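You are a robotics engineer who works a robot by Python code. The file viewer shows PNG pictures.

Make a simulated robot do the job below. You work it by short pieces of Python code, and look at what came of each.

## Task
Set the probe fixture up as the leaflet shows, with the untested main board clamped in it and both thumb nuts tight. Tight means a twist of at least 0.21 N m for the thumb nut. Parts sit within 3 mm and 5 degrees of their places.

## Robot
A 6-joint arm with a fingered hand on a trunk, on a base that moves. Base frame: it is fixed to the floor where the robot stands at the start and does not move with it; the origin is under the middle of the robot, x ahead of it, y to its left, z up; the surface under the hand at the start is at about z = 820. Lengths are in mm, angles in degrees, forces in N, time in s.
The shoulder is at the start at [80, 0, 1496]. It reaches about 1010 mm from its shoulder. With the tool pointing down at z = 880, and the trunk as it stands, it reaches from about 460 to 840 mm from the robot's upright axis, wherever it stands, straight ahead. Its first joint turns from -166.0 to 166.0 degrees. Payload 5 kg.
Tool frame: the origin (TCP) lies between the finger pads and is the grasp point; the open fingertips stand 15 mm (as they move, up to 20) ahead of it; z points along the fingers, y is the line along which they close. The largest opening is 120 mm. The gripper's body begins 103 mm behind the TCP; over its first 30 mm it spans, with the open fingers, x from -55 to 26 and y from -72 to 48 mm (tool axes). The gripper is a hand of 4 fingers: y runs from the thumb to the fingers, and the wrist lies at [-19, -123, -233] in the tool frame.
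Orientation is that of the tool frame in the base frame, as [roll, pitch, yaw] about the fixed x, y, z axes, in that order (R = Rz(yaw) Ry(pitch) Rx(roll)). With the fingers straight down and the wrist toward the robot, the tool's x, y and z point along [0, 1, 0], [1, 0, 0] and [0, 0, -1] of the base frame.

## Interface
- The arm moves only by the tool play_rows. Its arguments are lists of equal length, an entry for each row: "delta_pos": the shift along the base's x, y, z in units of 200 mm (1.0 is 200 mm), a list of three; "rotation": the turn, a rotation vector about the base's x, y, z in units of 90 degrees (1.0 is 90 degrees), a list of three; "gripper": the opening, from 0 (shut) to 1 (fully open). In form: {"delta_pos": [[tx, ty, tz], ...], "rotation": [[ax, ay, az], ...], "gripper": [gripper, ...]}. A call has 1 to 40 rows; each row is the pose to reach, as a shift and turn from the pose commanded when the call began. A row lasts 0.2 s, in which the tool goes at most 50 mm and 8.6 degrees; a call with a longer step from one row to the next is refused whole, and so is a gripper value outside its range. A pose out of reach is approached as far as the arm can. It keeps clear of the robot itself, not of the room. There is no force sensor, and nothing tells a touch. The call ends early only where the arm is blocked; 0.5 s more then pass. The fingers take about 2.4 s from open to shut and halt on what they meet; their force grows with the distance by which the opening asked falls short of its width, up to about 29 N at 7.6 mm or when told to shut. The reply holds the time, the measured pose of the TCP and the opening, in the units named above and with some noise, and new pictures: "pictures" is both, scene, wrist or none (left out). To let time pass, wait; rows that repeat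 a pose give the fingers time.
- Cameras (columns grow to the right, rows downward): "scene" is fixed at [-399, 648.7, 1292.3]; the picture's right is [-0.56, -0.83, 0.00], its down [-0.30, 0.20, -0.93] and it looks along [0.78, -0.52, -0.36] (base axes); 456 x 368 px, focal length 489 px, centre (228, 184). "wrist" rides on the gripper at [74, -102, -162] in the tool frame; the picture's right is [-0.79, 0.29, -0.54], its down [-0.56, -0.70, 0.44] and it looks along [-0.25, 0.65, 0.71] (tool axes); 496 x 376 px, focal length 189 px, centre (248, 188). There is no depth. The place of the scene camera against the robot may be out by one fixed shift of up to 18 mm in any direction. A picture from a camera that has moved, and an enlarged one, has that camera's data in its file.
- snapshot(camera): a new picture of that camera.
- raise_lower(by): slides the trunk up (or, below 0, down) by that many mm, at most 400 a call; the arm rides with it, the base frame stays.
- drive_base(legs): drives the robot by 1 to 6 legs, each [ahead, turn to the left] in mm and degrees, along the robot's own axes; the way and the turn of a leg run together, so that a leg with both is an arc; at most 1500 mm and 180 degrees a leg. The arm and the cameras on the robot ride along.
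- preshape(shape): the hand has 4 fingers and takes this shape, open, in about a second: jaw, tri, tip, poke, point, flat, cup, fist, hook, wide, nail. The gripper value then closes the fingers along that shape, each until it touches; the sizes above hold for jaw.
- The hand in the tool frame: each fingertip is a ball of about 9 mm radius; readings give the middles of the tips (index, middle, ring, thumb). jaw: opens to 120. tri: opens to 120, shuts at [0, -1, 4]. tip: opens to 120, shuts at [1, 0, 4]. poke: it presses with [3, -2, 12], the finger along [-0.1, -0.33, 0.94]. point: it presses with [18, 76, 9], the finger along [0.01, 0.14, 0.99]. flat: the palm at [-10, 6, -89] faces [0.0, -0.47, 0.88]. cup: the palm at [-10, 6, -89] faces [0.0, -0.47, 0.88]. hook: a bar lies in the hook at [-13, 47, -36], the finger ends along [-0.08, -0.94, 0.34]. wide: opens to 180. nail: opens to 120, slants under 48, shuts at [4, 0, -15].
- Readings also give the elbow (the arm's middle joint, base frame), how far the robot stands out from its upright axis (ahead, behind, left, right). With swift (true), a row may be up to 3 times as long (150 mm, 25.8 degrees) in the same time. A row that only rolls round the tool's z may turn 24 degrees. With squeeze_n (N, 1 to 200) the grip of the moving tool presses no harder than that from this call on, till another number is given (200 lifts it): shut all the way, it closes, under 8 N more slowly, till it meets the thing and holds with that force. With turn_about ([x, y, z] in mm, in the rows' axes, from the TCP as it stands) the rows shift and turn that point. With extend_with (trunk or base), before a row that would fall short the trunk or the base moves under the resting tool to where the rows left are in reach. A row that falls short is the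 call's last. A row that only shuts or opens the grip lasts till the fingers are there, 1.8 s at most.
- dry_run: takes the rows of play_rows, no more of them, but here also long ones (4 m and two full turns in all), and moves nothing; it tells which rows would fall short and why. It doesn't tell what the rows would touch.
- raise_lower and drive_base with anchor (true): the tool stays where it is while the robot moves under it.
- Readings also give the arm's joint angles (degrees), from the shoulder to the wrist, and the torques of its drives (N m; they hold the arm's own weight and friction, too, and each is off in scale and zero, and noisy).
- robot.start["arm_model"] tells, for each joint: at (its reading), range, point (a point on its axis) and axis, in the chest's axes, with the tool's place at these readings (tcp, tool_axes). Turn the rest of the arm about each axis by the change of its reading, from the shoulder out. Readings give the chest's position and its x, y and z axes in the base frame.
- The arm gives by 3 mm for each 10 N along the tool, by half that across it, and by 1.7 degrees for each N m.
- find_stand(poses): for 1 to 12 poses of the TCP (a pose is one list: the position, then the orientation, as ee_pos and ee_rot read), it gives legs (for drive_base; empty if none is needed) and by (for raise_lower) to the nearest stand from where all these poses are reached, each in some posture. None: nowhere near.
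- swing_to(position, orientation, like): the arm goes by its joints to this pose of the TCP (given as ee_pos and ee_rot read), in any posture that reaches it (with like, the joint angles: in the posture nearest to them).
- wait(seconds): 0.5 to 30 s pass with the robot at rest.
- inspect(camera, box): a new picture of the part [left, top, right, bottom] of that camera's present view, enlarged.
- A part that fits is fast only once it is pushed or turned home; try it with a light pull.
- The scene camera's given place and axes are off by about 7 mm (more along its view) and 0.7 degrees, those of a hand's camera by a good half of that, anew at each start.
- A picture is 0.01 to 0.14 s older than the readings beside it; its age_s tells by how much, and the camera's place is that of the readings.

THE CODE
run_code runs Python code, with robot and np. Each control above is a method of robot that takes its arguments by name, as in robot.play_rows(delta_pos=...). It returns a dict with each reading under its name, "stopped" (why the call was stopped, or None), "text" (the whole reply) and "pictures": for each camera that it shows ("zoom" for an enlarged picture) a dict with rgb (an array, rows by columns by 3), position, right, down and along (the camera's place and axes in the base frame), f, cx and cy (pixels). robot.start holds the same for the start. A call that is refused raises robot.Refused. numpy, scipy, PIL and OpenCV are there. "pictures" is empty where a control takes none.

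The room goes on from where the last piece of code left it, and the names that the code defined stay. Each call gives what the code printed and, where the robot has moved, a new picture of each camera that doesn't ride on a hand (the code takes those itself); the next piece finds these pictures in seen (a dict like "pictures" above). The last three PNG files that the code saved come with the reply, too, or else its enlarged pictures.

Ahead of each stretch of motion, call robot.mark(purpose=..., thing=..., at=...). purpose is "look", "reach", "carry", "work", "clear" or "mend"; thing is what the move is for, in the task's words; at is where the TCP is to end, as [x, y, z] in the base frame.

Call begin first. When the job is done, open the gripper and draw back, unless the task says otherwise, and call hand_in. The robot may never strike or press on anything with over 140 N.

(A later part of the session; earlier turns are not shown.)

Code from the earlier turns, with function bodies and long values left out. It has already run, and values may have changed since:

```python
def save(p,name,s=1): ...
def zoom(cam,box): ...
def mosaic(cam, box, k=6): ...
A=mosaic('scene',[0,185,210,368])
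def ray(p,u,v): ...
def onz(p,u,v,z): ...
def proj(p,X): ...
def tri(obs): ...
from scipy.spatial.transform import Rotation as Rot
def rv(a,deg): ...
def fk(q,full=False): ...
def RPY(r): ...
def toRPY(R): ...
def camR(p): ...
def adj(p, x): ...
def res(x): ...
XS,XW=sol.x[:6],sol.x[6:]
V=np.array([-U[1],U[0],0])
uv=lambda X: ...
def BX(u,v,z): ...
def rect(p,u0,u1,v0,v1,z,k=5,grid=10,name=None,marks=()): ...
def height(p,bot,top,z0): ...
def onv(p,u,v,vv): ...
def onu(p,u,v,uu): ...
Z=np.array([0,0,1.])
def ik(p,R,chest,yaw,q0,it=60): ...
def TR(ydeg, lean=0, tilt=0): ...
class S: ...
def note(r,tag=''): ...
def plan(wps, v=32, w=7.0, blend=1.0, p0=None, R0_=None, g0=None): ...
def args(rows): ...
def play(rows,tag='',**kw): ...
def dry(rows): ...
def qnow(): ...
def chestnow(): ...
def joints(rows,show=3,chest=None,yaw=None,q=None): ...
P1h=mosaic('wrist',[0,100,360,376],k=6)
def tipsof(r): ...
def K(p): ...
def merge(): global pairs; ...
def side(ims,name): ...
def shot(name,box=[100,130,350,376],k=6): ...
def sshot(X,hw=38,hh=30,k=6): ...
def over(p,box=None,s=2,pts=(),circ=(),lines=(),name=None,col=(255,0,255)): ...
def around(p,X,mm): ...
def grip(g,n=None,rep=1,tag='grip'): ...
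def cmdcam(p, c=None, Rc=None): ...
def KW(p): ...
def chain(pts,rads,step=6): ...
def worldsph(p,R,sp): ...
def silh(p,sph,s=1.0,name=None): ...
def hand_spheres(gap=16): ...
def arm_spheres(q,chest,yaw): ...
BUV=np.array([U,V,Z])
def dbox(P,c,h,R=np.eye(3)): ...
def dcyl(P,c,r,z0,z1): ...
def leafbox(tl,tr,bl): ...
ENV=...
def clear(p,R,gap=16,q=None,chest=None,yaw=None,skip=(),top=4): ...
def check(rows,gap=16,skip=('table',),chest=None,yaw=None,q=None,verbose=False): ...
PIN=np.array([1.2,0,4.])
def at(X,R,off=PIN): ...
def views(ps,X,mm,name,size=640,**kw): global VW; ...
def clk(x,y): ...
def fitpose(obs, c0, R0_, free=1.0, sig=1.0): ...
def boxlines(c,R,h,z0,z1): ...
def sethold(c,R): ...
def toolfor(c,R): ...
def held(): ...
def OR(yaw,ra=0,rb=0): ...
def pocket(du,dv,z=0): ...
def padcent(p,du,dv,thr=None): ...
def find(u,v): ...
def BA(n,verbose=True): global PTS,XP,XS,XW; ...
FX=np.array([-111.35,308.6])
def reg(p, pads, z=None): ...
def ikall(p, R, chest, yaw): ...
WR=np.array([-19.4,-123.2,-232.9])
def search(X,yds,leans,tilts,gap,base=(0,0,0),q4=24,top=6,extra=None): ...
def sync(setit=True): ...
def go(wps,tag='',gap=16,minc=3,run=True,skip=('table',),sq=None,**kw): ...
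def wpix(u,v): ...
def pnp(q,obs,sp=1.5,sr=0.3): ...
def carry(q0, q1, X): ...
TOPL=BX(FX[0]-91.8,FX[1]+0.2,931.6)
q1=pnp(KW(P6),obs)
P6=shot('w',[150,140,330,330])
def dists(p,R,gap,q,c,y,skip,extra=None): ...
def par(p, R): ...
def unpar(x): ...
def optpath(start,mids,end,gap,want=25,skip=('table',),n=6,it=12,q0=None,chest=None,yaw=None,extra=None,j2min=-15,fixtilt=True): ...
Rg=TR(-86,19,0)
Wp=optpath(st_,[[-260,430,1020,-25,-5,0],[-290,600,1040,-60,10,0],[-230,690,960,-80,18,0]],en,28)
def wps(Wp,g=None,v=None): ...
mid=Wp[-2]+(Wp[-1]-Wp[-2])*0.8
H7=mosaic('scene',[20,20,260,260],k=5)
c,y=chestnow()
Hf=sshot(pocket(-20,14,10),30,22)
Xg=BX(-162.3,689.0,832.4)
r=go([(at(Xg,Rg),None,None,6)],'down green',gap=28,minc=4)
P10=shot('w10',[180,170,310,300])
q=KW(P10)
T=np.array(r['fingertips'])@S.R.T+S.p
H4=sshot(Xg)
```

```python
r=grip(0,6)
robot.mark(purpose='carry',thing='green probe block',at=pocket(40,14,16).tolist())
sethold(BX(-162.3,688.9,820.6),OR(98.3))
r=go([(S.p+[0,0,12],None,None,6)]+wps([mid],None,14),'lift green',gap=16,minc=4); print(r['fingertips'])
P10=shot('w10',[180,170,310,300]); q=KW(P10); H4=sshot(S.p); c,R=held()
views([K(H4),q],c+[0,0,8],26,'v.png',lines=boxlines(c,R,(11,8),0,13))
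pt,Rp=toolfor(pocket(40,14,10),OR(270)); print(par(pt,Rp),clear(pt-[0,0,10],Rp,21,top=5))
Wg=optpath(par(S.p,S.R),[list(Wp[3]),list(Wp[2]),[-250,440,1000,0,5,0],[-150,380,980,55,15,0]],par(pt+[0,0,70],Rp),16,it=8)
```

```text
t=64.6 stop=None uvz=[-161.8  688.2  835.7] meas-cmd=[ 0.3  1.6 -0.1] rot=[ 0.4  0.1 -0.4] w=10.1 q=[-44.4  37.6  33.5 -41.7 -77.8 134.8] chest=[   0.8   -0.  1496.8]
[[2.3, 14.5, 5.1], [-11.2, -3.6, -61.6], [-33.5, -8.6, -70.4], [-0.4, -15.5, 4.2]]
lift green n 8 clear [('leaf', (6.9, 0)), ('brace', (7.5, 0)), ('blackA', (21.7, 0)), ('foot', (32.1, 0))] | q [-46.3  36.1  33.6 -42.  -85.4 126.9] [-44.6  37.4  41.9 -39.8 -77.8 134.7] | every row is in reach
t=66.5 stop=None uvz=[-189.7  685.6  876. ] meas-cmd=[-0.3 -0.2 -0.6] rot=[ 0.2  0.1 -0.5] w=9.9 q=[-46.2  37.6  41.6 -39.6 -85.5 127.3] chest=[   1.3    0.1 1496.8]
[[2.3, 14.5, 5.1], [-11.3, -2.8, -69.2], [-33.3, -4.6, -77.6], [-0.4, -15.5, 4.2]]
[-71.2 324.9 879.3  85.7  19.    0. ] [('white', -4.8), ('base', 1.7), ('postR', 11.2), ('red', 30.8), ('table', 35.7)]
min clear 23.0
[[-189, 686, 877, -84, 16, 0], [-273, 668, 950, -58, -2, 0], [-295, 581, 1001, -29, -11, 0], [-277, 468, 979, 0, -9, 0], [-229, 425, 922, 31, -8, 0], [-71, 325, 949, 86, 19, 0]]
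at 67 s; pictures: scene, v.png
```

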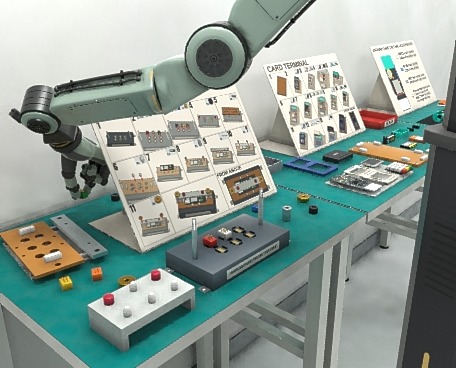

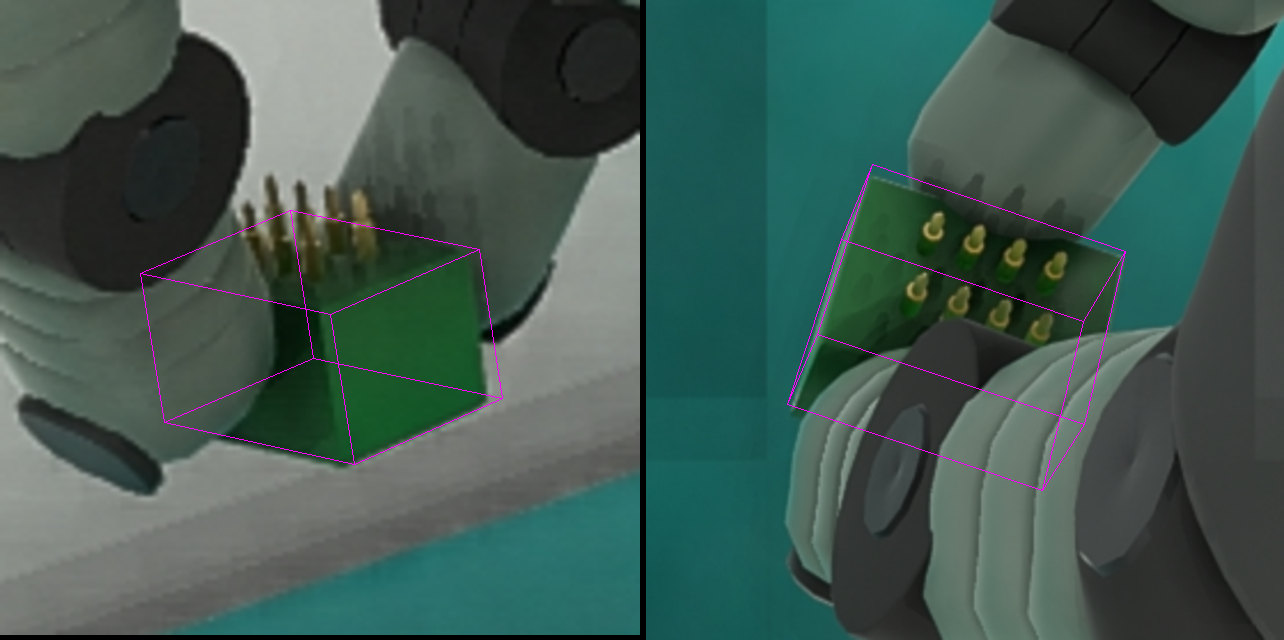

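```python
def blockenv(du,dv): return lambda P:np.minimum(dbox(P,np.array([FX[0]+du,FX[1]+dv,860.7]),np.array([8,11,6.6])),dbox(P,np.array([FX[0]+du,FX[1]+dv,870]),np.array([3.5,6,4.5])))
ENV['red']=blockenv(-40,14); ENV['white']=blockenv(0,14)
S.hc=S.hc+np.array([0,-0.9,0])
pt,Rp=toolfor(pocket(40,14,10),OR(270)); print(clear(pt-[0,0,10],Rp,16,top=3),clear(pt-[0,0,10],Rp,21,top=3))
Wg[4]=[-215,425,960,33,-2,0]; Wg[5]=par(pt+[0,0,80],Rp)
r=go(wps(Wg[1:])+[(pt,Rp,None,16)],'carry green',gap=16,minc=5)
def hover(du,dv,pads,yaw=90,mm=26):
    global H4,P6,q1
    H4=sshot(pocket(du,dv,10)); P6=shot('w',[130,150,310,340]); q1=reg(P6,pads)
    c,R=held(); views([K(H4),q1],c+[0,0,3],mm,'v.png',lines=boxlines(c,R,(11,8),0,13)); return c,R
if r: c,R=hover(40,14,[(-40,-14),(0,-14),(40,-14)])
```

```text
[('white', -0.7), ('base', 1.7), ('postR', 12.7)] [('white', -2.4), ('base', 1.7), ('postR', 11.7)]
carry green n 34 clear [('white', (6.2, 33)), ('base', (11.7, 33)), ('postR', (12.7, 31)), ('leaf', (20.1, 0))] | q [ -62.7  -11.8   42.3  -39.8 -120.8  -75.2] [ -7.6  41.8 126.   43.6 -78.3 126.4] | would fall short: row 27, 28, 29, 30 (row 27: joint 5 at its end (1 is at the shoulder); short by 12.0 mm and 4.0 degrees; another posture of the arm reaches the last pose; with extend_with the robot looks for a place from which t
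NOT RUN
at 67 s; pictures: scene
```

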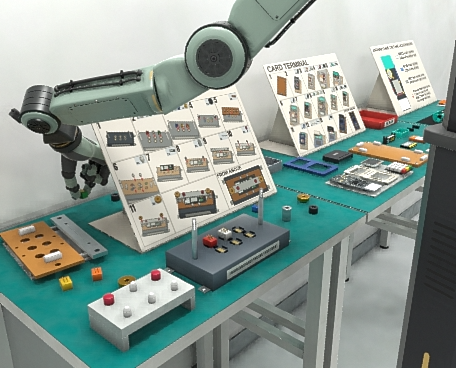

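```python
Wg2=optpath(Wg[3],[[-215,420,950,33,-2,0],[-100,360,930,62,12,0]],par(pt+[0,0,22],Rp),16,want=16,it=10,q0=np.array([-62,15,100,-30,-100,50.]))
r=go(wps(Wg[1:4])+wps(Wg2[1:3])+wps(Wg2[3:],None,18)+[(pt,Rp,None,10)],'carry green',gap=16,minc=5)
if r: c,R=hover(40,14,[(-40,-14),(0,-14),(40,-14)])
```

```text
min clear 13.0
[[-277, 468, 979, 0, -9, 0], [-220, 429, 944, 27, -2, 0], [-162, 387, 909, 53, 5, 0], [-72, 325, 901, 86, 19, 0]]
carry green n 33 clear [('white', (6.2, 32)), ('base', (11.7, 32)), ('postR', (12.7, 30)), ('leaf', (20.0, 0))] | q [ -62.7  -14.8   42.2  -39.8 -113.9  -75.2] [ -7.6  41.9 121.8  40.6 -72.8 126.4] | every row is in reach
t=73.3 stop=None uvz=[-72.7 325.8 878.8] meas-cmd=[-0.6  0.8 -0.5] rot=[-0.2  0.3 -0.7] w=9.9 q=[  -7.5   -6.5  104.1   39.7 -112.2  -74.5] chest=[   1.3   -0.  1496.8]
reg shift [-0.16, 0.62, 0.0]
at 73 s; pictures: scene, v.png
```

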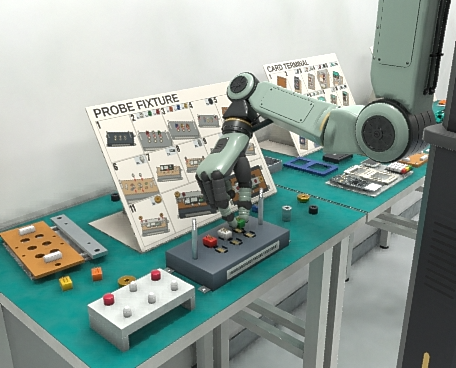

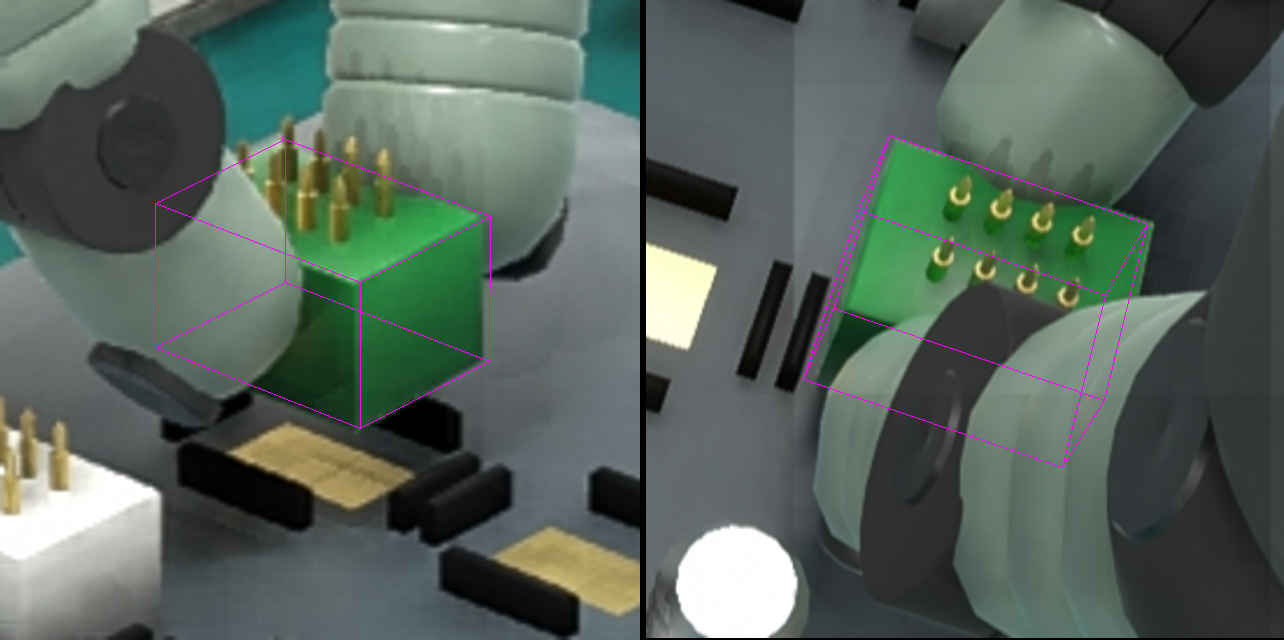

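```python
c,R=fitpose([((-11,8,13),(361,280)),((-11,-8,13),(483,210)),((-11,-8,0),(484,357)),((-11,8,0),(360,428)),((-11,8,13),(893,137)),((11,8,13),(1154,222)),((-11,-8,13),(840,314)),((-11,-8,0),(810,384))],c,OR(90),free=0.2)
print(uv(c-pocket(40,14))); sethold(c,R)
def seat(du,dv,yaw,pads,zend=0.6,gap=16):
    global H4,P6,q1
    p1,R1=toolfor(pocket(du,dv,4.8),OR(yaw)); p2,_=toolfor(pocket(du,dv,zend),OR(yaw))
    print('corr',uv(p1-S.p),np.degrees(uv(Rot.from_matrix(R1@S.R.T).as_rotvec())))
    r=go([(p1,R1,None,3),(p2,None,None,1.8)],'seat',gap=gap,minc=-3,blend=0.7,w=2.5); print(r['fingertips'])
    look(du,dv,pads)
def look(du,dv,pads,mm=26):
    global H4,P6,q1
    H4=sshot(pocket(du,dv,10)); P6=shot('w',[130,150,310,340]); q1=reg(P6,pads) if pads else KW(P6)
    views([K(H4),q1],pocket(du,dv,5),mm,'v.png',lines=boxlines(pocket(du,dv),OR(90),(11,8),0,13.2))
seat(40,14,90,[(-40,-14),(0,-14),(40,-14)])
```

```text
fit c [-71.41, 323.03, 864.07] rot(u,v,z) [-0.4 -0.2  1.5] shift2 [0. 0. 0.] res 1.3
[-0.1  0.4 10. ]
corr [ 0.2 -0.5 -5.2] [ 0.4  0.2 -1.5]
seat n 7 clear [('white', (-0.1, 6)), ('base', (2.2, 6)), ('postR', (10.8, 3)), ('red', (35.1, 5))] | q [  -7.5   -7.4  103.2   39.6 -112.1  -75.8] [  -6.9   -6.7  104.    39.7 -110.1  -75.2] | every row is in reach
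t=74.7 stop=None uvz=[-72.3 325.3 870.8] meas-cmd=[-0.4  0.8  0.9] rot=[-0.1  0.4 -0.2] w=9.9 q=[  -6.9   -7.   103.    39.7 -110.5  -75.4] chest=[   1.1   -0.1 1496.8]
[[2.3, 14.5, 5.1], [-11.3, -2.8, -69.2], [-33.3, -4.6, -77.6], [-0.4, -15.5, 4.2]]
reg shift [0.01, 0.64, 0.0]
at 75 s; pictures: scene, v.png
```

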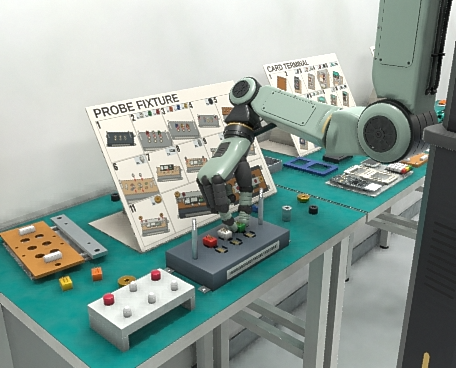

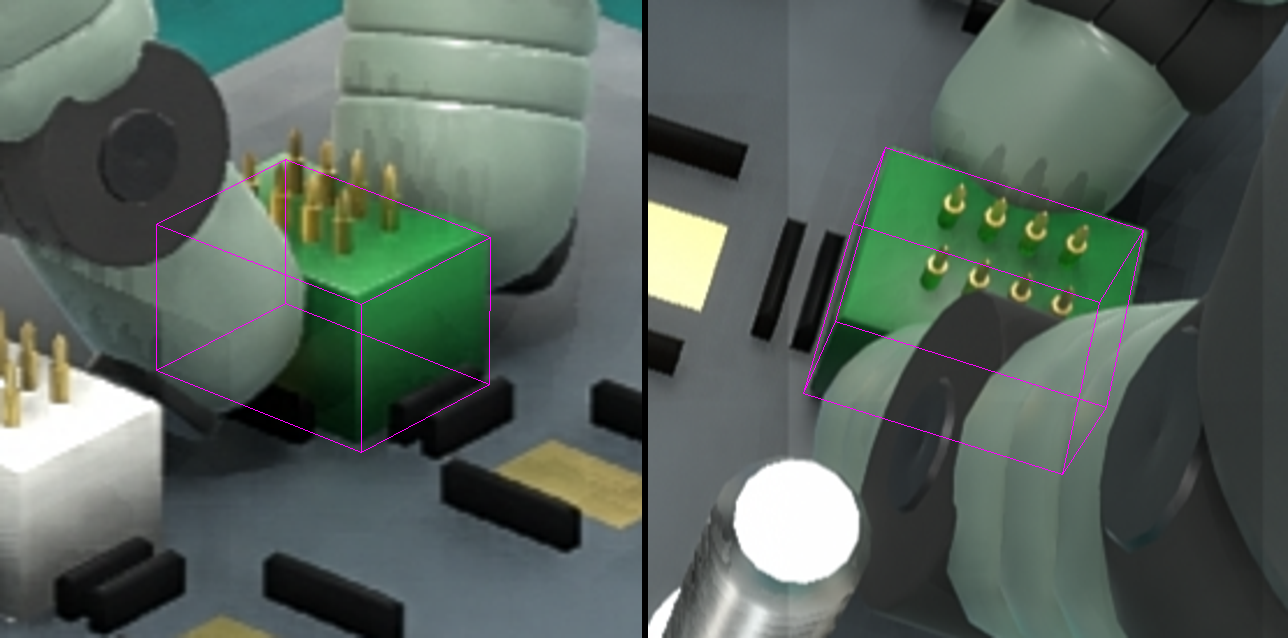

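```python
robot.mark(purpose='clear',thing='green probe block',at=(S.p+[0,0,70]).tolist())
r=grip(0.165)
look(40,14,[(-40,-14),(0,-14),(40,-14)],34)
ENV['green']=blockenv(40,14)
bA=ENV.pop('blackA')
HB=np.degrees(np.arctan2(V[1],V[0]))
for (su,sv,hd) in [(0,0,0),(-110,0,HB),(-110,40,HB),(-110,80,HB),(-250,-20,HB),(-300,-40,HB-20)]:
    b=BX(su,sv,0); print('stand',su,sv)
    o=search(BX(-95,699,832.5),list(range(-125,-49,15))+list(range(70,126,15)),range(-15,26,5),[0,5],34,base=(b[0],b[1],hd),top=3)
ENV['blackA']=bA
```

```text
t=76.1 stop=None uvz=[-72.4 325.4 870.3] meas-cmd=[-0.5  0.9  0.4] rot=[-0.2  0.4 -0.2] w=20.6 q=[  -6.9   -7.   103.    39.6 -110.4  -75.4] chest=[   1.    -0.1 1496.8]
[[1.4, 19.7, 6.1], [-11.3, -2.8, -69.2], [-33.3, -4.6, -77.6], [0.8, -22.3, 3.0]]
reg shift [0.38, 0.84, 0.0]
stand 0 0
(85, -5, 5, 1508) [-15.3  44.1  24.1  35.2 -64.1 -99.8] [('leaf', -4.8), ('wall', 3.1), ('sleeveA', 18.0)]
(100, -10, 5, 1499) [ -15.    44.7   24.1   35.8  -69.  -115.2] [('leaf', -5.7), ('wall', 17.0), ('sleeveA', 20.5)]
(115, -15, 5, 1485) [ -14.4   45.8   24.2   36.4  -75.  -130.3] [('leaf', -8.1), ('wall', 11.7), ('sleeveA', 23.8)]
stand -110 0
(85, -5, 5, 1496) [  10.8   45.2   24.1   34.3  -71.5 -109.1] [('leaf', -6.8), ('wall', 3.1), ('sleeveA', 18.0)]
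(100, -10, 5, 1486) [  11.    46.    24.2   34.3  -76.5 -124. ] [('leaf', -7.7), ('wall', 17.0), ('sleeveA', 20.5)]
(-80, 10, 5, 1560) [ -7.9  30.6  38.4 -36.  -63.  105.8] [('leaf', -8.3), ('wall', 12.3), ('sleeveA', 16.3)]
stand -110 40
(85, -5, 5, 1549) [  11.5   40.1   24.1   35.3  -67.7 -112.7] [('leaf', 1.6), ('wall', 3.1), ('sleeveA', 18.0)]
(100, -10, 5, 1541) [  11.7   40.8   24.2   35.   -72.6 -127.6] [('leaf', 1.6), ('wall', 16.2), ('sleeveA', 20.5)]
(115, -15, 5, 1526) [  12.2   41.9   24.3   34.5  -78.6 -142.3] [('leaf', 0.1), ('wall', 8.7), ('sleeveA', 23.8)]
stand -110 80
(115, -15, 5, 1560) [  13.1   33.7   33.6   34.1  -80.  -142.3] [('leaf', -2.1), ('wall', 8.6), ('sleeveA', 23.8)]
(100, -10, 0, 1560) [  14.5   35.6   28.8   38.4  -76.8 -131.2] [('leaf', -3.1), ('wall', 10.2), ('sleeveA', 17.9)]
(115, -15, 0, 1546) [  14.6   38.9   24.3   37.   -81.5 -146.3] [('wall', -3.4), ('leaf', 3.1), ('sleeveA', 22.2)]
stand -250 -20
(-95, 20, 0, 1553) [  2.5  36.4  24.3 -49.  -54.4 126.8] [('leaf', -5.2), ('sleeveA', 12.8), ('brace', 15.8)]
(-80, 10, 0, 1557) [  4.6  37.5  24.2 -44.5 -51.3 104.4] [('leaf', -5.9), ('wall', 13.5), ('sleeveA', 18.8)]
(-80, 10, 5, 1560) [  6.7  37.2  26.1 -37.1 -50.4  97.1] [('leaf', -6.3), ('wall', 12.3), ('sleeveA', 16.3)]
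stand -300 -40
(-110, 25, 0, 1490) [-17.9  41.7  24.3 -48.1 -65.3 137.3] [('leaf', -5.1), ('wall', 6.2), ('brace', 7.9)]
(-95, 20, 0, 1523) [-15.4  39.5  24.2 -47.4 -55.  122.4] [('leaf', -6.3), ('sleeveA', 12.8), ('brace', 15.8)]
(-80, 10, 5, 1529) [-11.4  41.3  24.1 -35.8 -51.1  93.7] [('leaf', -6.5), ('wall', 12.3), ('sleeveA', 16.3)]
at 76 s; pictures: scene, v.png
```

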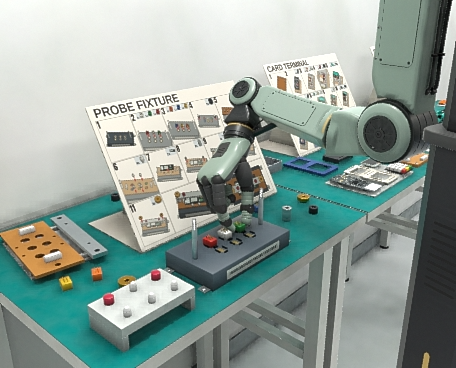

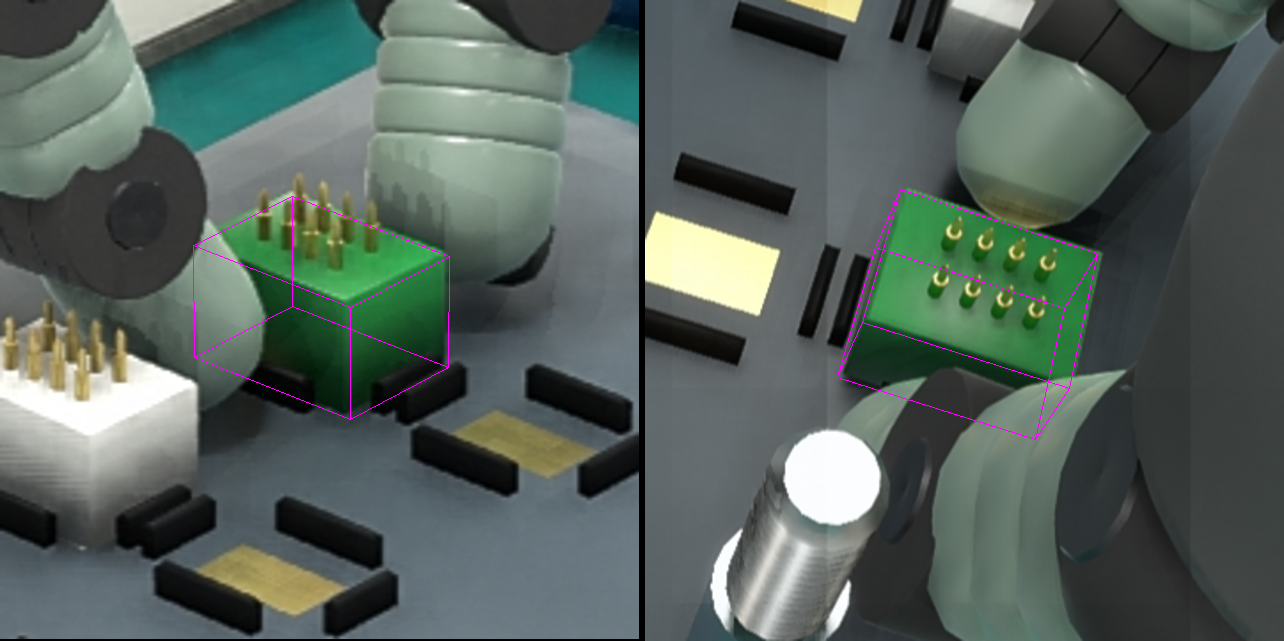

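```python
from scipy.optimize import minimize
ENV['wall']=lambda P:756-P[:,1]
def Lq(q4): return np.sqrt(408.8**2+341.9**2+2*408.8*341.9*np.cos(np.radians(q4-11.9)))
def evalpose(X,yd,ln,tl,gap,stand,q4=19,skip=('table',),off=PIN,hs=None):
    b=BX(stand[0],stand[1],0); hd=HB+stand[2]
    R=TR(yd,ln,tl); p=X-R@off; w=p+R@WR; sh=b+rv(Z,hd)@np.array([80,0,0.]); r=np.linalg.norm((w-sh)[:2])
    if r>=Lq(q4)-5: return -100-(r-700),None,None,None
    ch=np.array([b[0],b[1],min(1558,w[2]+np.sqrt(Lq(q4)**2-r**2))]); q=ikall(p,R,ch,hd)
    if q is None: return -100,None,None,None
    sp=np.vstack([worldsph(p,R,hand_spheres(gap) if hs is None else hs),arm_spheres(q,ch,hd)]); P=sp[:,:3]@BUV.T
    d=sorted([(round(float((f(P)-sp[:,3]).min()),1),k) for k,f in ENV.items() if k not in skip])
    return d[0][0]-max(0,abs(q[4])-110)-max(0,abs(q[5])-165),q,ch[2],d[:3]
def best(X,x0,gap,stand,tl=(-8,8),skip=('table',),yr=None,lr=(-45,45),**kw):
    def f(x):
        return -evalpose(X,x[0] if yr is None else np.clip(x[0],*yr),np.clip(x[1],*lr),np.clip(x[2],*tl),gap,stand,skip=skip,**kw)[0]
    s=minimize(f,x0,method='Nelder-Mead',options=dict(initial_simplex=np.array(x0)+np.vstack([np.zeros(3),np.diag([10,5,-3*np.sign(x0[2]+.01)])]),maxfev=90,xatol=.3,fatol=.2))
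    x=s.x.copy(); x[2]=np.clip(x[2],*tl); x[1]=np.clip(x[1],*lr)
    if yr is not None: x[0]=np.clip(x[0],*yr)
    e=evalpose(X,*x,gap,stand,skip=skip,**kw); print(stand,x,round(e[0],1),e[1],None if e[2] is None else round(e[2]),e[3]); return x
XbA=BX(-95,699.5,833)
for stand in [(0,0,-14),(-110,0,0),(-110,50,0),(-110,100,0),(-300,-30,0),(-450,-60,-20),(-600,0,-30)]:
    best(XbA,[100,-8,8],32,stand,skip=('table','blackA')); best(XbA,[-90,15,-8],32,stand,skip=('table','blackA'))
```

```text
(0, 0, -14) [101.9  -6.8   8. ] 7.6 [ -16.3   48.7   19.2   31.9  -69.8 -113.1] 1488 [(7.6, 'leaf'), (7.6, 'wall'), (24.3, 'sleeveA')]
(0, 0, -14) [-78.9  16.4  -8. ] -8.6 [-40.1  40.7  19.6 -51.5 -69.8 134.9] 1522 [(-8.6, 'leaf'), (9.1, 'brace'), (21.6, 'sleeveA')]
(-110, 0, 0) [96.2 -6.2  8. ] 5.7 [   9.5   48.6   19.2   30.9  -73.1 -117.8] 1489 [(5.7, 'leaf'), (11.2, 'wall'), (22.7, 'sleeveA')]
(-110, 0, 0) [-80.1  15.1  -8. ] -6.7 [-13.5  33.3  27.1 -53.8 -62.7 127.1] 1558 [(-6.7, 'leaf'), (12.8, 'brace'), (21.7, 'sleeveA')]
(-110, 50, 0) [101.4  -9.3   6.8] 13.7 [  11.    41.9   19.3   33.7  -69.2 -129.4] 1558 [(13.7, 'leaf'), (13.7, 'wall'), (22.8, 'sleeveA')]
(-110, 50, 0) [-90.4  28.6  -8. ] -3.1 [-17.4  20.1  45.7 -56.1 -69.4 142.8] 1558 [(-3.1, 'brace'), (-3.1, 'leaf'), (17.3, 'sleeveA')]
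(-110, 100, 0) [105.9  -6.8   7.7] -1.3 [  11.    29.1   43.9   29.2  -82.6 -125. ] 1558 [(-1.3, 'leaf'), (-1.2, 'wall'), (25.5, 'sleeveA')]
(-110, 100, 0) [-90.4  29.   -8. ] -4.1 [-19.5  10.9  59.  -54.7 -73.3 140.7] 1558 [(-4.1, 'leaf'), (-3.9, 'brace'), (17.2, 'sleeveA')]
(-300, -30, 0) [108.3  -7.2   8. ] -14.3 [  23.7   67.6   19.6   26.2 -101.6 -131.8] 1260 [(-14.3, 'leaf'), (-4.2, 'wall'), (26.4, 'sleeveA')]
(-300, -30, 0) [-100.1   24.    -8. ] 11.3 [  3.4  40.9  19.5 -57.9 -60.3 137.3] 1507 [(11.3, 'leaf'), (11.4, 'brace'), (11.8, 'wall')]
(-450, -60, -20) [ 44.2 -11.4   0.8] -13.0 [ 14.   60.3  19.1  36.9 -65.4 -93.6] 1339 [(-13.0, 'leaf'), (-3.2, 'wall'), (17.2, 'brace')]
(-450, -60, -20) [-96.7  22.1  -8. ] 13.8 [ -4.9  47.5  19.4 -55.2 -53.6 120.2] 1442 [(13.8, 'leaf'), (13.9, 'wall'), (14.0, 'brace')]
(-600, 0, -30) [ -9.3 -45.   -8. ] 1.3 [  1.2  42.6  19.  -78.9 -11.7  30.7] 1471 [(1.3, 'leaf'), (1.3, 'wall'), (25.2, 'plate')]
(-600, 0, -30) [-94.8  21.2  -8. ] 15.1 [ -1.   47.6  19.3 -53.4 -42.3 107.9] 1443 [(15.1, 'leaf'), (15.3, 'brace'), (15.4, 'wall')]
at 76 s; pictures: none, as the robot has not moved
```

```python
def wide_spheres(gap=142):
    h=gap/2; S_=[]
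    for x,dz in ((8,0),(-14,1),(-36,-4)): S_+=chain([(x,h+9,dz),(x,h+9,-20+dz),(x,h+2,-46+dz),(x,45,-88)],[9,10.5,11.5,12])
    S_+=chain([(0,-h-10,-2),(0,-h-10,-26),(1,-h-2,-68),(3,-52,-100)],[10,13,15,20])
    for x in (10,-15,-39): S_+=chain([(x,40,-94),(x,-15,-128),(x*0.9,-60,-140)],[16,19,20],10)
    S_+=chain([(-19,-66,-158),(-19,-92,-192)],[36,38],10)
    S_+=chain([(-19,-85,-180),(76,-106,-170)],[8,8],10)+[np.array([78,-109,-172,16.])]
    return np.array(S_)
Xb=BX(85.5,692,832)
for stand in [(0,0,-14),(-110,50,0),(100,-50,0),(250,-60,0),(400,-40,10),(500,20,20),(560,90,20),(620,150,30)]:
    best(Xb,[92,-2,1],142,stand,tl=(-2,2),lr=(-6,6),yr=(84,104),skip=('table','board','blackA'),off=np.array([-10,0,0.]),hs=wide_spheres())
print('sleeve')
for stand in [(0,0,-14),(-60,20,-14),(-110,50,0)]:
    best(BX(-25.5,680,840),[100,-5,12],30,stand,tl=(-14,14),skip=('table','blackA','sleeveA','board'),q4=22)
print('black'); best(XbA,[100,-8,8],32,(-60,20,-14),skip=('table','blackA'))
```

```text
(0, 0, -14) [97.4 -2.1  1.1] -11.7 [   2.2   52.4   19.3   33.4  -86.8 -120.7] 1428 [(-11.7, 'leaf'), (4.5, 'wall'), (10.8, 'sleeveA')]
(-110, 50, 0) [99.1 -2.4  2. ] -9.4 [  28.    52.4   19.5   28.6  -92.8 -131.8] 1429 [(-9.4, 'leaf'), (1.0, 'wall'), (10.5, 'sleeveA')]
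(100, -50, 0) [94.  -2.9  2. ] -11.7 [   8.5   55.5   19.3   35.   -82.2 -110.7] 1395 [(-11.7, 'leaf'), (11.3, 'sleeveA'), (17.3, 'wall')]
(250, -60, 0) [86.9 -1.8 -2. ] -7.5 [ -2.9  54.4  19.1  40.9 -72.1 -97.2] 1400 [(-7.5, 'leaf'), (10.7, 'sleeveA'), (20.0, 'wall')]
(400, -40, 10) [84.  6. -2.] 5.1 [ -3.9  59.   19.   40.4 -72.8 -78.6] 1343 [(5.1, 'wall'), (6.6, 'leaf'), (10.5, 'sleeveA')]
(500, 20, 20) [92.1 -2.3 -2. ] 13.7 [ -3.1  52.1  19.   41.4 -60.6 -87.5] 1426 [(13.7, 'sleeveA'), (18.7, 'leaf'), (20.4, 'wall')]
(560, 90, 20) [92.2 -2.7 -2. ] 13.7 [-10.8  46.8  19.   43.1 -51.5 -85.7] 1485 [(13.7, 'sleeveA'), (21.3, 'wall'), (32.3, 'leaf')]
(620, 150, 30) [92.2 -2.7 -2. ] 13.7 [ -7.4  44.5  18.9  43.6 -45.7 -82.2] 1511 [(13.7, 'sleeveA'), (20.3, 'wall'), (36.3, 'foot')]
sleeve
(0, 0, -14) [109.8  -5.2  14. ] 18.2 [ -12.7   46.    22.2   24.3  -73.6 -120.3] 1518 [(18.2, 'leaf'), (18.2, 'wall'), (33.0, 'foot')]
(-60, 20, -14) [104.7  -5.   14. ] 20.6 [  -6.8   43.3   22.2   24.4  -71.6 -122. ] 1546 [(20.6, 'leaf'), (20.7, 'wall'), (35.5, 'foot')]
(-110, 50, 0) [101.7  -5.4   9.5] 18.8 [  16.4   41.6   22.2   27.5  -74.9 -129.3] 1558 [(18.8, 'leaf'), (18.8, 'wall'), (34.9, 'brace')]
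black
(-60, 20, -14) [96.8 -6.4  8. ] 11.6 [ -10.7   45.2   19.2   32.4  -67.4 -115.3] 1526 [(11.6, 'leaf'), (11.7, 'wall'), (22.8, 'sleeveA')]
at 76 s; pictures: none, as the robot has not moved
```

```python
r=go([(S.p+[0,0,20],None,None,8),(S.p+BX(-25,15,55),TR(68,12,0),None,24),(BX(-130,390,975),TR(58,0,0),0.23,28)],'up',gap=21,minc=-3,skip=('table','green','base'))
if r:
    print(r['stands out'])
    Hf=sshot(pocket(0,14,10),36,26); views([K(Hf)],pocket(0,14,8),55,'v.png',size=1000,lines=sum([boxlines(pocket(du,14),OR(90),(11,8),0,13.2) for du in(-40,0,40)],[]))
```

```text
up n 11 clear [('white', (-1.5, 0)), ('postR', (9.9, 0)), ('red', (33.7, 0)), ('postL', (73.8, 5))] | q [ -21.7  -14.   103.2   27.6 -111.6  -75.7] [ -7.   -7.4 129.7  40.8 -90.6 -43.6] | every row is in reach
t=78.5 stop=None uvz=[-130.5  390.6  974.1] meas-cmd=[-0.5  0.6 -0.9] rot=[-0.2  0.2 -0.6] w=27.8 q=[-21.8 -13.3 129.7  27.4 -90.4 -43.1] chest=[   1.3   -0.  1496.8]
[413.0, 296.0, 338.0, 338.0]
at 79 s; pictures: scene, v.png
```

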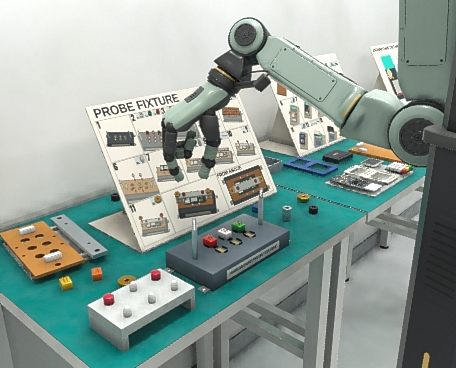

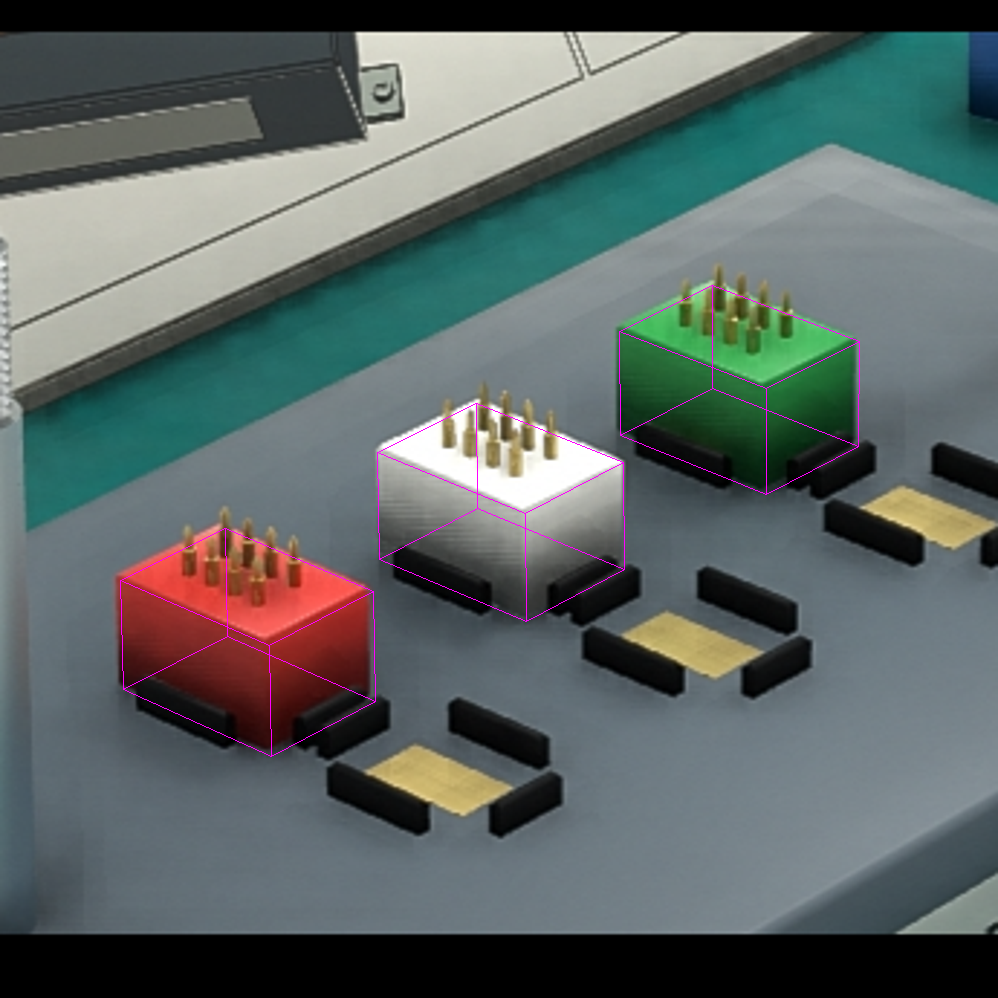

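```python
robot.mark(purpose='reach',thing='yellow probe block',at=BX(-381,447,836).tolist())
r=robot.drive_base(legs=[[-230,0]],anchor=True); note(r,'drive'); print(r['text']); sync()
P11=shot('w11',[0,100,360,376],k=4); save(P11,'P11.png')
side([rect(K(p),-410,-300,400,480,833.9,k=6,grid=10) for p in (A,P1h)],'r.png')
```

```text
t=83.7 stop=None uvz=[-130.2  390.6  974.4] meas-cmd=[-0.2  0.6 -0.6] rot=[ 0.2  0.  -0.6] w=27.8 q=[-11.6  17.   94.7  31.5 -90.9 -53.5] chest=[-229.2    0.2 1495.4]
time_s: 83.7
ee_pos: [347.2, 221.3, 974.4]
ee_rot: [179.8, -0.1, 161.5]
gripper_width: 27.8
shape: tip
fingertips: [[0.6, 22.0, 4.8], [-11.8, -3.7, -55.0], [-34.3, -9.0, -66.1], [-0.4, -25.2, 3.1]]
joint angles: [-11.6, 17.0, 0.0, 94.7, 31.5, -90.9, -53.5]
joint torques: [-0.88, 14.27, -0.14, 9.64, 1.04, 0.89, -0.12]
elbow: [1.9, 29.2, 1116.6]
trunk travel left (down, up): [-775.0, 65.0]
robot x, y, heading: [-230.3, -1.5, 0.1]
stands out: [643.0, 296.0, 338.0, 338.0]
chest position: [-229.2, 0.2, 1495.4]
chest axes: [[1.0, 0.0002, -0.0005], [-0.0002, 1.0, -0.0001], [0.0005, 0.0001, 1.0]]
cmd est [-130.5  389.8  974.4] vs S [-0.51, -0.24, -0.55] [0.37, -0.15, -0.73] vs meas [-0.3 -0.8  0. ] [ 0.1 -0.2 -0.2] rms 1.49
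at 84 s; pictures: scene, P11.png, r.png
```

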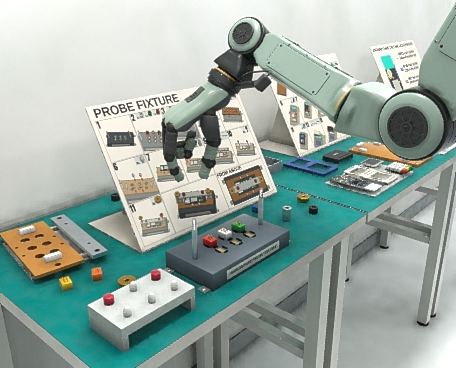

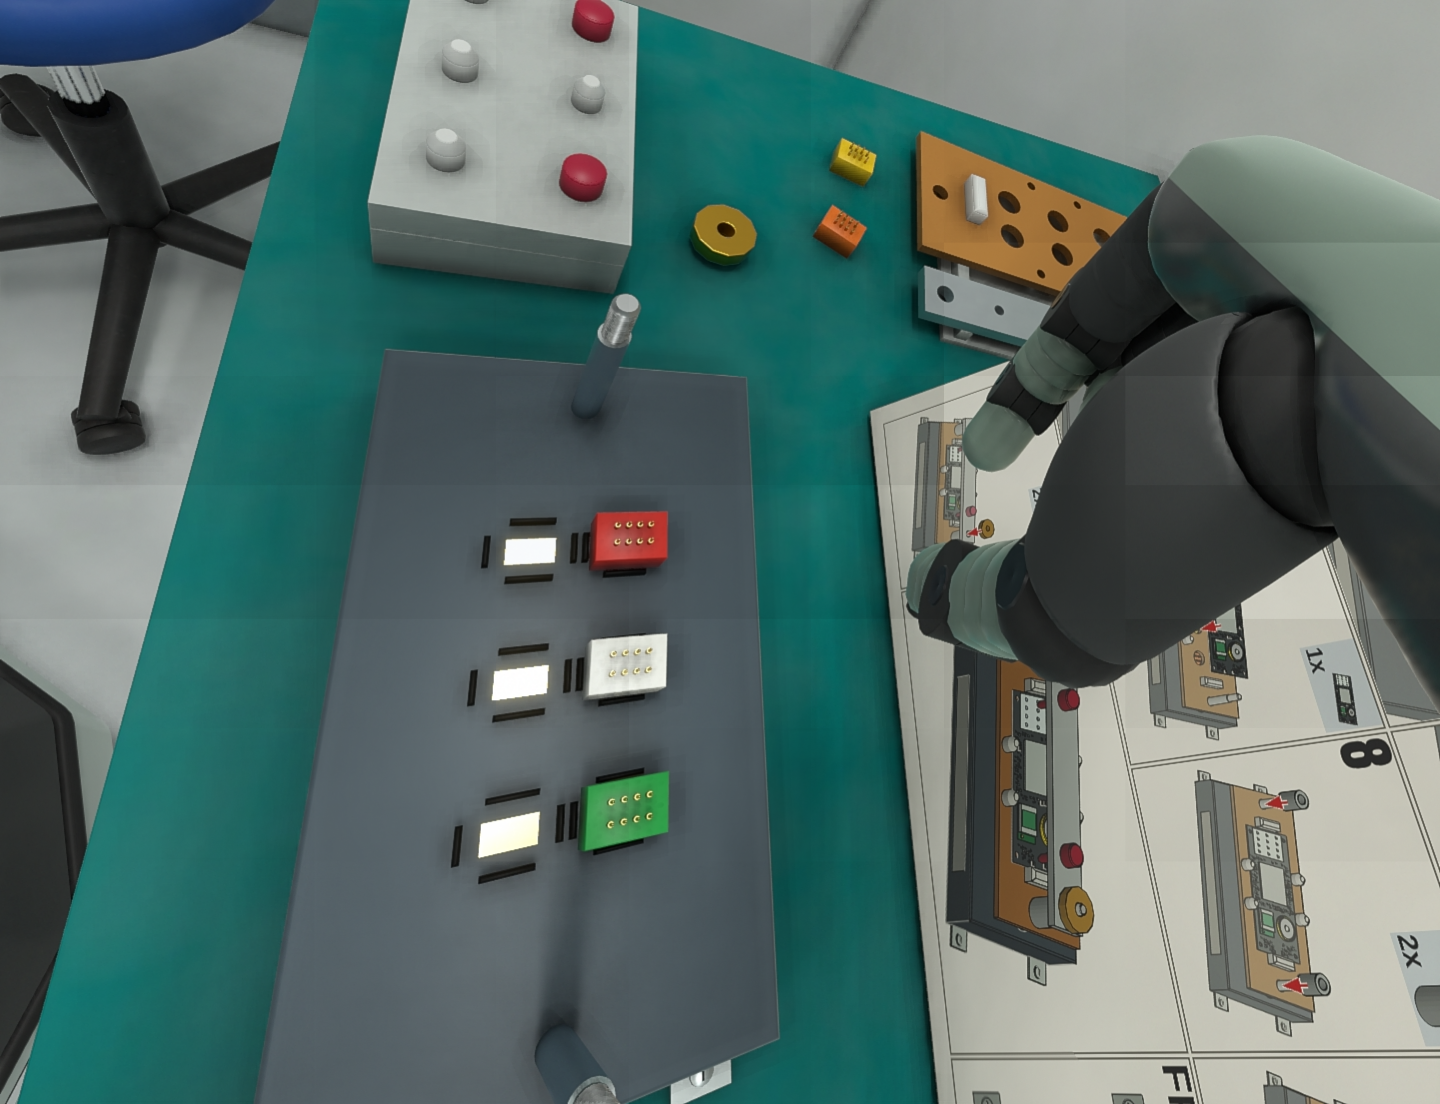

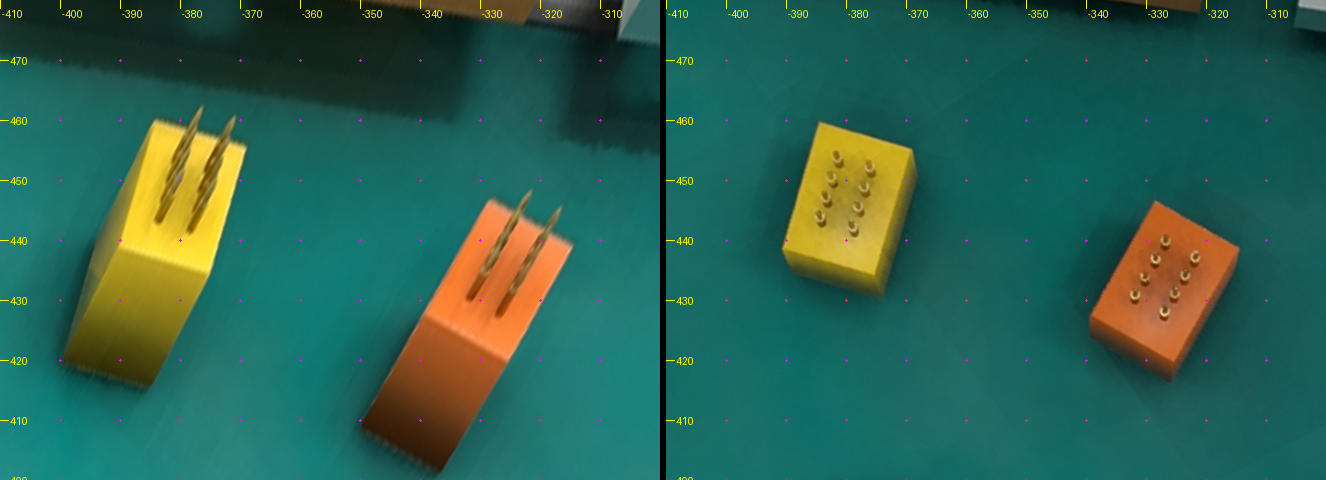

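```python
Sa=(BX(-130,390,975),TR(58,0,0)); Sb=(S.p.copy(),S.R.copy())
for nm,(pp,RR) in (('old',Sa),('sync',Sb)):
    q=adj(cmdcam(P11,pp,RR),XW)
    obs=[(pocket(du,-14),padcent(q,du,-14),0.5) for du in (-40,0,40)]+[(TOPL,(627,302),1.),(BX(-364.06,498.14,838.55),(940,192),1.),(BX(-288.6,487.1,840.3),(945,293),1),(BX(-309.8,368.6,834.7),(725,229),1),(BX(-273.44,321.9,860.4),(632,245),1)]
    q1=pnp(q,obs); print(nm,'tcp shift',uv(carry(q,q1,pp)-pp),'rot',np.round(uv(np.degrees(Rot.from_matrix(camR(q1)@camR(q).T).as_rotvec())),2).tolist())
R1=mosaic('scene',[280,150,456,368],k=5); R1['id']='s'; save(R1,'R1.png')
for z in (150,200): print([onz(q1,*c,z)-[-229,0,0] for c in [(0,660),(72,714),(84,860)]])
```

```text
pnp res [-0.9, -0.3, -0.2, -0.1, 0.6, -0.1, -0.0, 1.1, 0.4, 0.1, 0.9, 1.0, 0.8, -0.2, -1.1, -0.0] x [-0.08, 0.35, 0.6, -0.89, 0.93, 0.53]
old tcp shift [ 0.8  0.4 -0.9] rot [0.04, 0.31, -0.62]
pnp res [-1.0, -0.4, -0.1, -0.1, 0.8, 0.2, 0.4, 1.0, -0.0, 0.1, 0.5, 0.9, 0.5, -0.4, -1.3, -0.2] x [0.01, -0.1, -0.04, 0.71, 1.41, -0.09]
sync tcp shift [ 1.3  0.4 -0.4] rot [-0.08, -0.03, 0.08]
[array([147.6, 249.3, 150. ]), array([207.3, 214.3, 150. ]), array([263.3, 114.6, 150. ])]
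[array([164.1, 243.9, 200. ]), array([220.7, 210.7, 200. ]), array([273.9, 116. , 200. ])]
at 84 s; pictures: R1.png
```

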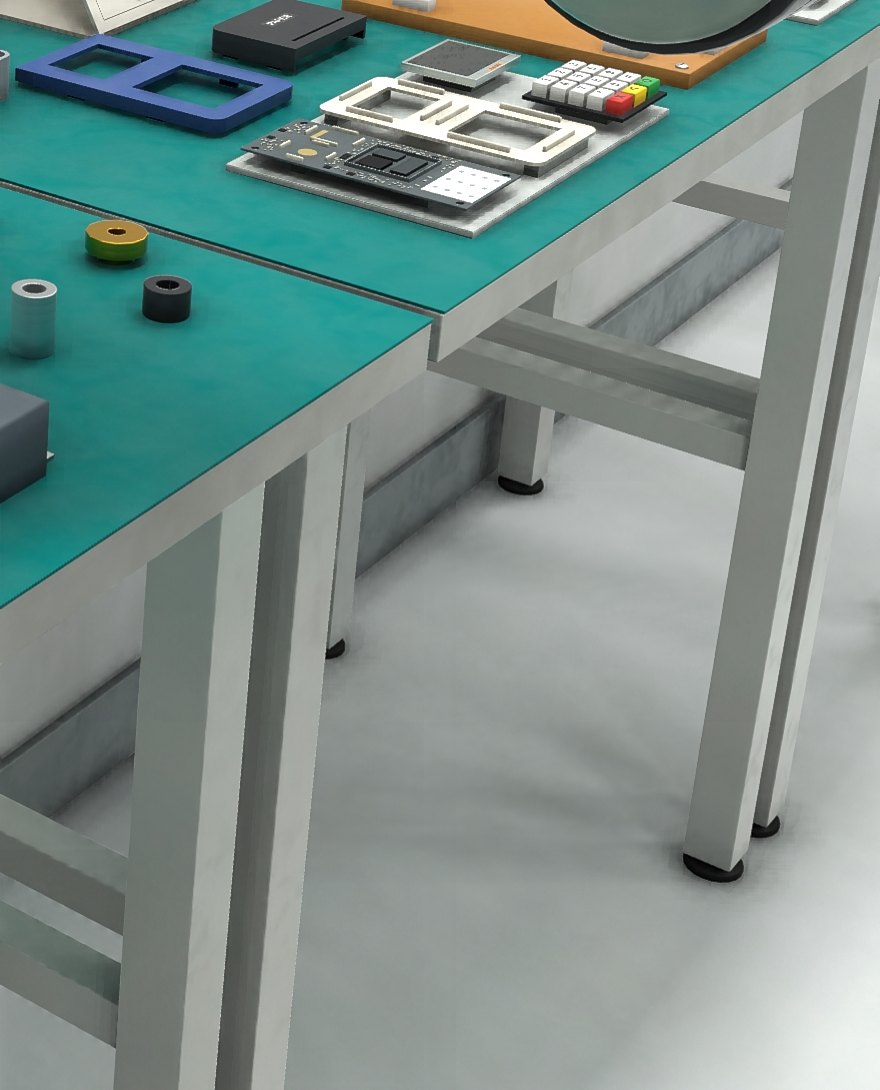

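```python
print('feet',[uv(onz(K(R1),*c,8)) for c in [(713,866),(757,824),(521,484),(322,646)]],'leg corner',uv(onz(K(R1),733,871,16)))
vv=uv(onz(K(R1),733,871,16))[1]; print([uv(onv(K(R1),*c,vv)) for c in [(178,1085),(215,1085),(283,1085)]])
YEL=BX(-379.9,446.8,820.8); ORA=BX(-327.0,432.9,820.8)
ENV['orange0']=lambda P:dbox(P,np.array([-327,433,830]),np.array([11,8,10]),rv(Z,60))
ENV['nut1']=lambda P:dcyl(P,(-309.8,368.6),15,820,835)
ENV['plate']=lambda P:np.minimum(dbox(P,np.array([-350,589.5,830]),np.array([45,106,9]),rv(Z,-8.5)),np.minimum(dbox(P,np.array([-350,589.5,843]),np.array([18,76,7]),rv(Z,-8.5)),dbox(P,np.array([-275.3,578,831]),np.array([15,106,10]),rv(Z,-8.4))))
Ry=TR(74-90+90-3.5,-18,0); Xy=YEL+[0,0,11.7]
print(clear(at(Xy,Ry),Ry,28,top=5))
for du in (0,-40,40):
    print(du,[(ln,clear(at(pocket(du,-14,11.7),TR(86.5,ln,0)),TR(86.5,ln,0),21,skip=('table','base'),top=2)) for ln in (-15,-20,-25,-30)])
r=go([(BX(-300,420,940),TR(66,-10,0),None),(at(Xy+[0,0,50],Ry),Ry,None,26),(at(Xy+[0,0,17],Ry),None,None,12)],'over yellow',gap=28,minc=5)
def over_block(C,yaw,zt=13.2):
    global P10,H4,q
    P10=shot('w10',[180,170,310,300]); q=KW(P10); T=np.array(S.last['fingertips'])@S.R.T+S.p; H4=sshot(C)
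    views([K(H4),q],C+[0,0,16],36,'v.png',circ=[(T[0],9),(T[3],10)],lines=boxlines(C,OR(yaw),(11,8),0,zt))
if r: over_block(YEL,74)
```

```text
feet [array([1055.7,  288.1,    8. ]), array([1136.4,  282.6,    8. ]), array([1563.6,  700.3,    8. ]), array([1137.9,  699.1,    8. ])] leg corner [1049.  270.   16.]
[array([175.7, 270. , 380.6]), array([214.9, 270. , 354.4]), array([292.9, 270. , 302. ])]
[('table', 2.3), ('orange0', 5.4), ('plate', 27.2), ('nut1', 48.8), ('rack', 73.7)]
0 [(-15, [('white', 9.6), ('red', 11.0)]), (-20, [('white', 9.5), ('red', 11.5)]), (-25, [('white', 9.4), ('red', 11.9)]), (-30, [('white', 9.3), ('red', 12.1)])]
-40 [(-15, [('postL', 3.8), ('red', 9.6)]), (-20, [('postL', 5.5), ('red', 9.5)]), (-25, [('postL', 6.5), ('red', 9.4)]), (-30, [('postL', 8.1), ('red', 9.3)])]
40 [(-15, [('green', 9.6), ('white', 11.0)]), (-20, [('green', 9.5), ('white', 11.5)]), (-25, [('green', 9.4), ('white', 11.9)]), (-30, [('green', 9.3), ('white', 12.1)])]
over yellow n 16 clear [('orange0', (12.5, 15)), ('plate', (28.4, 15)), ('nut1', (56.7, 15)), ('leaf', (74.1, 4))] | q [-40.2  16.7  57.   18.  -90.4 -58.7] [-11.8  27.5  95.   31.6 -47.7 -52.4] | every row is in reach
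t=87.3 stop=None uvz=[-379.   446.1  853.4] meas-cmd=[ 1.  -0.6 -0.3] rot=[-0.5  0.1 -0. ] w=27.8 q=[-40.3  27.8  56.7  18.8 -48.1 -58.4] chest=[-229.6    0.3 1495.4]
at 87 s; pictures: scene, v.png
```

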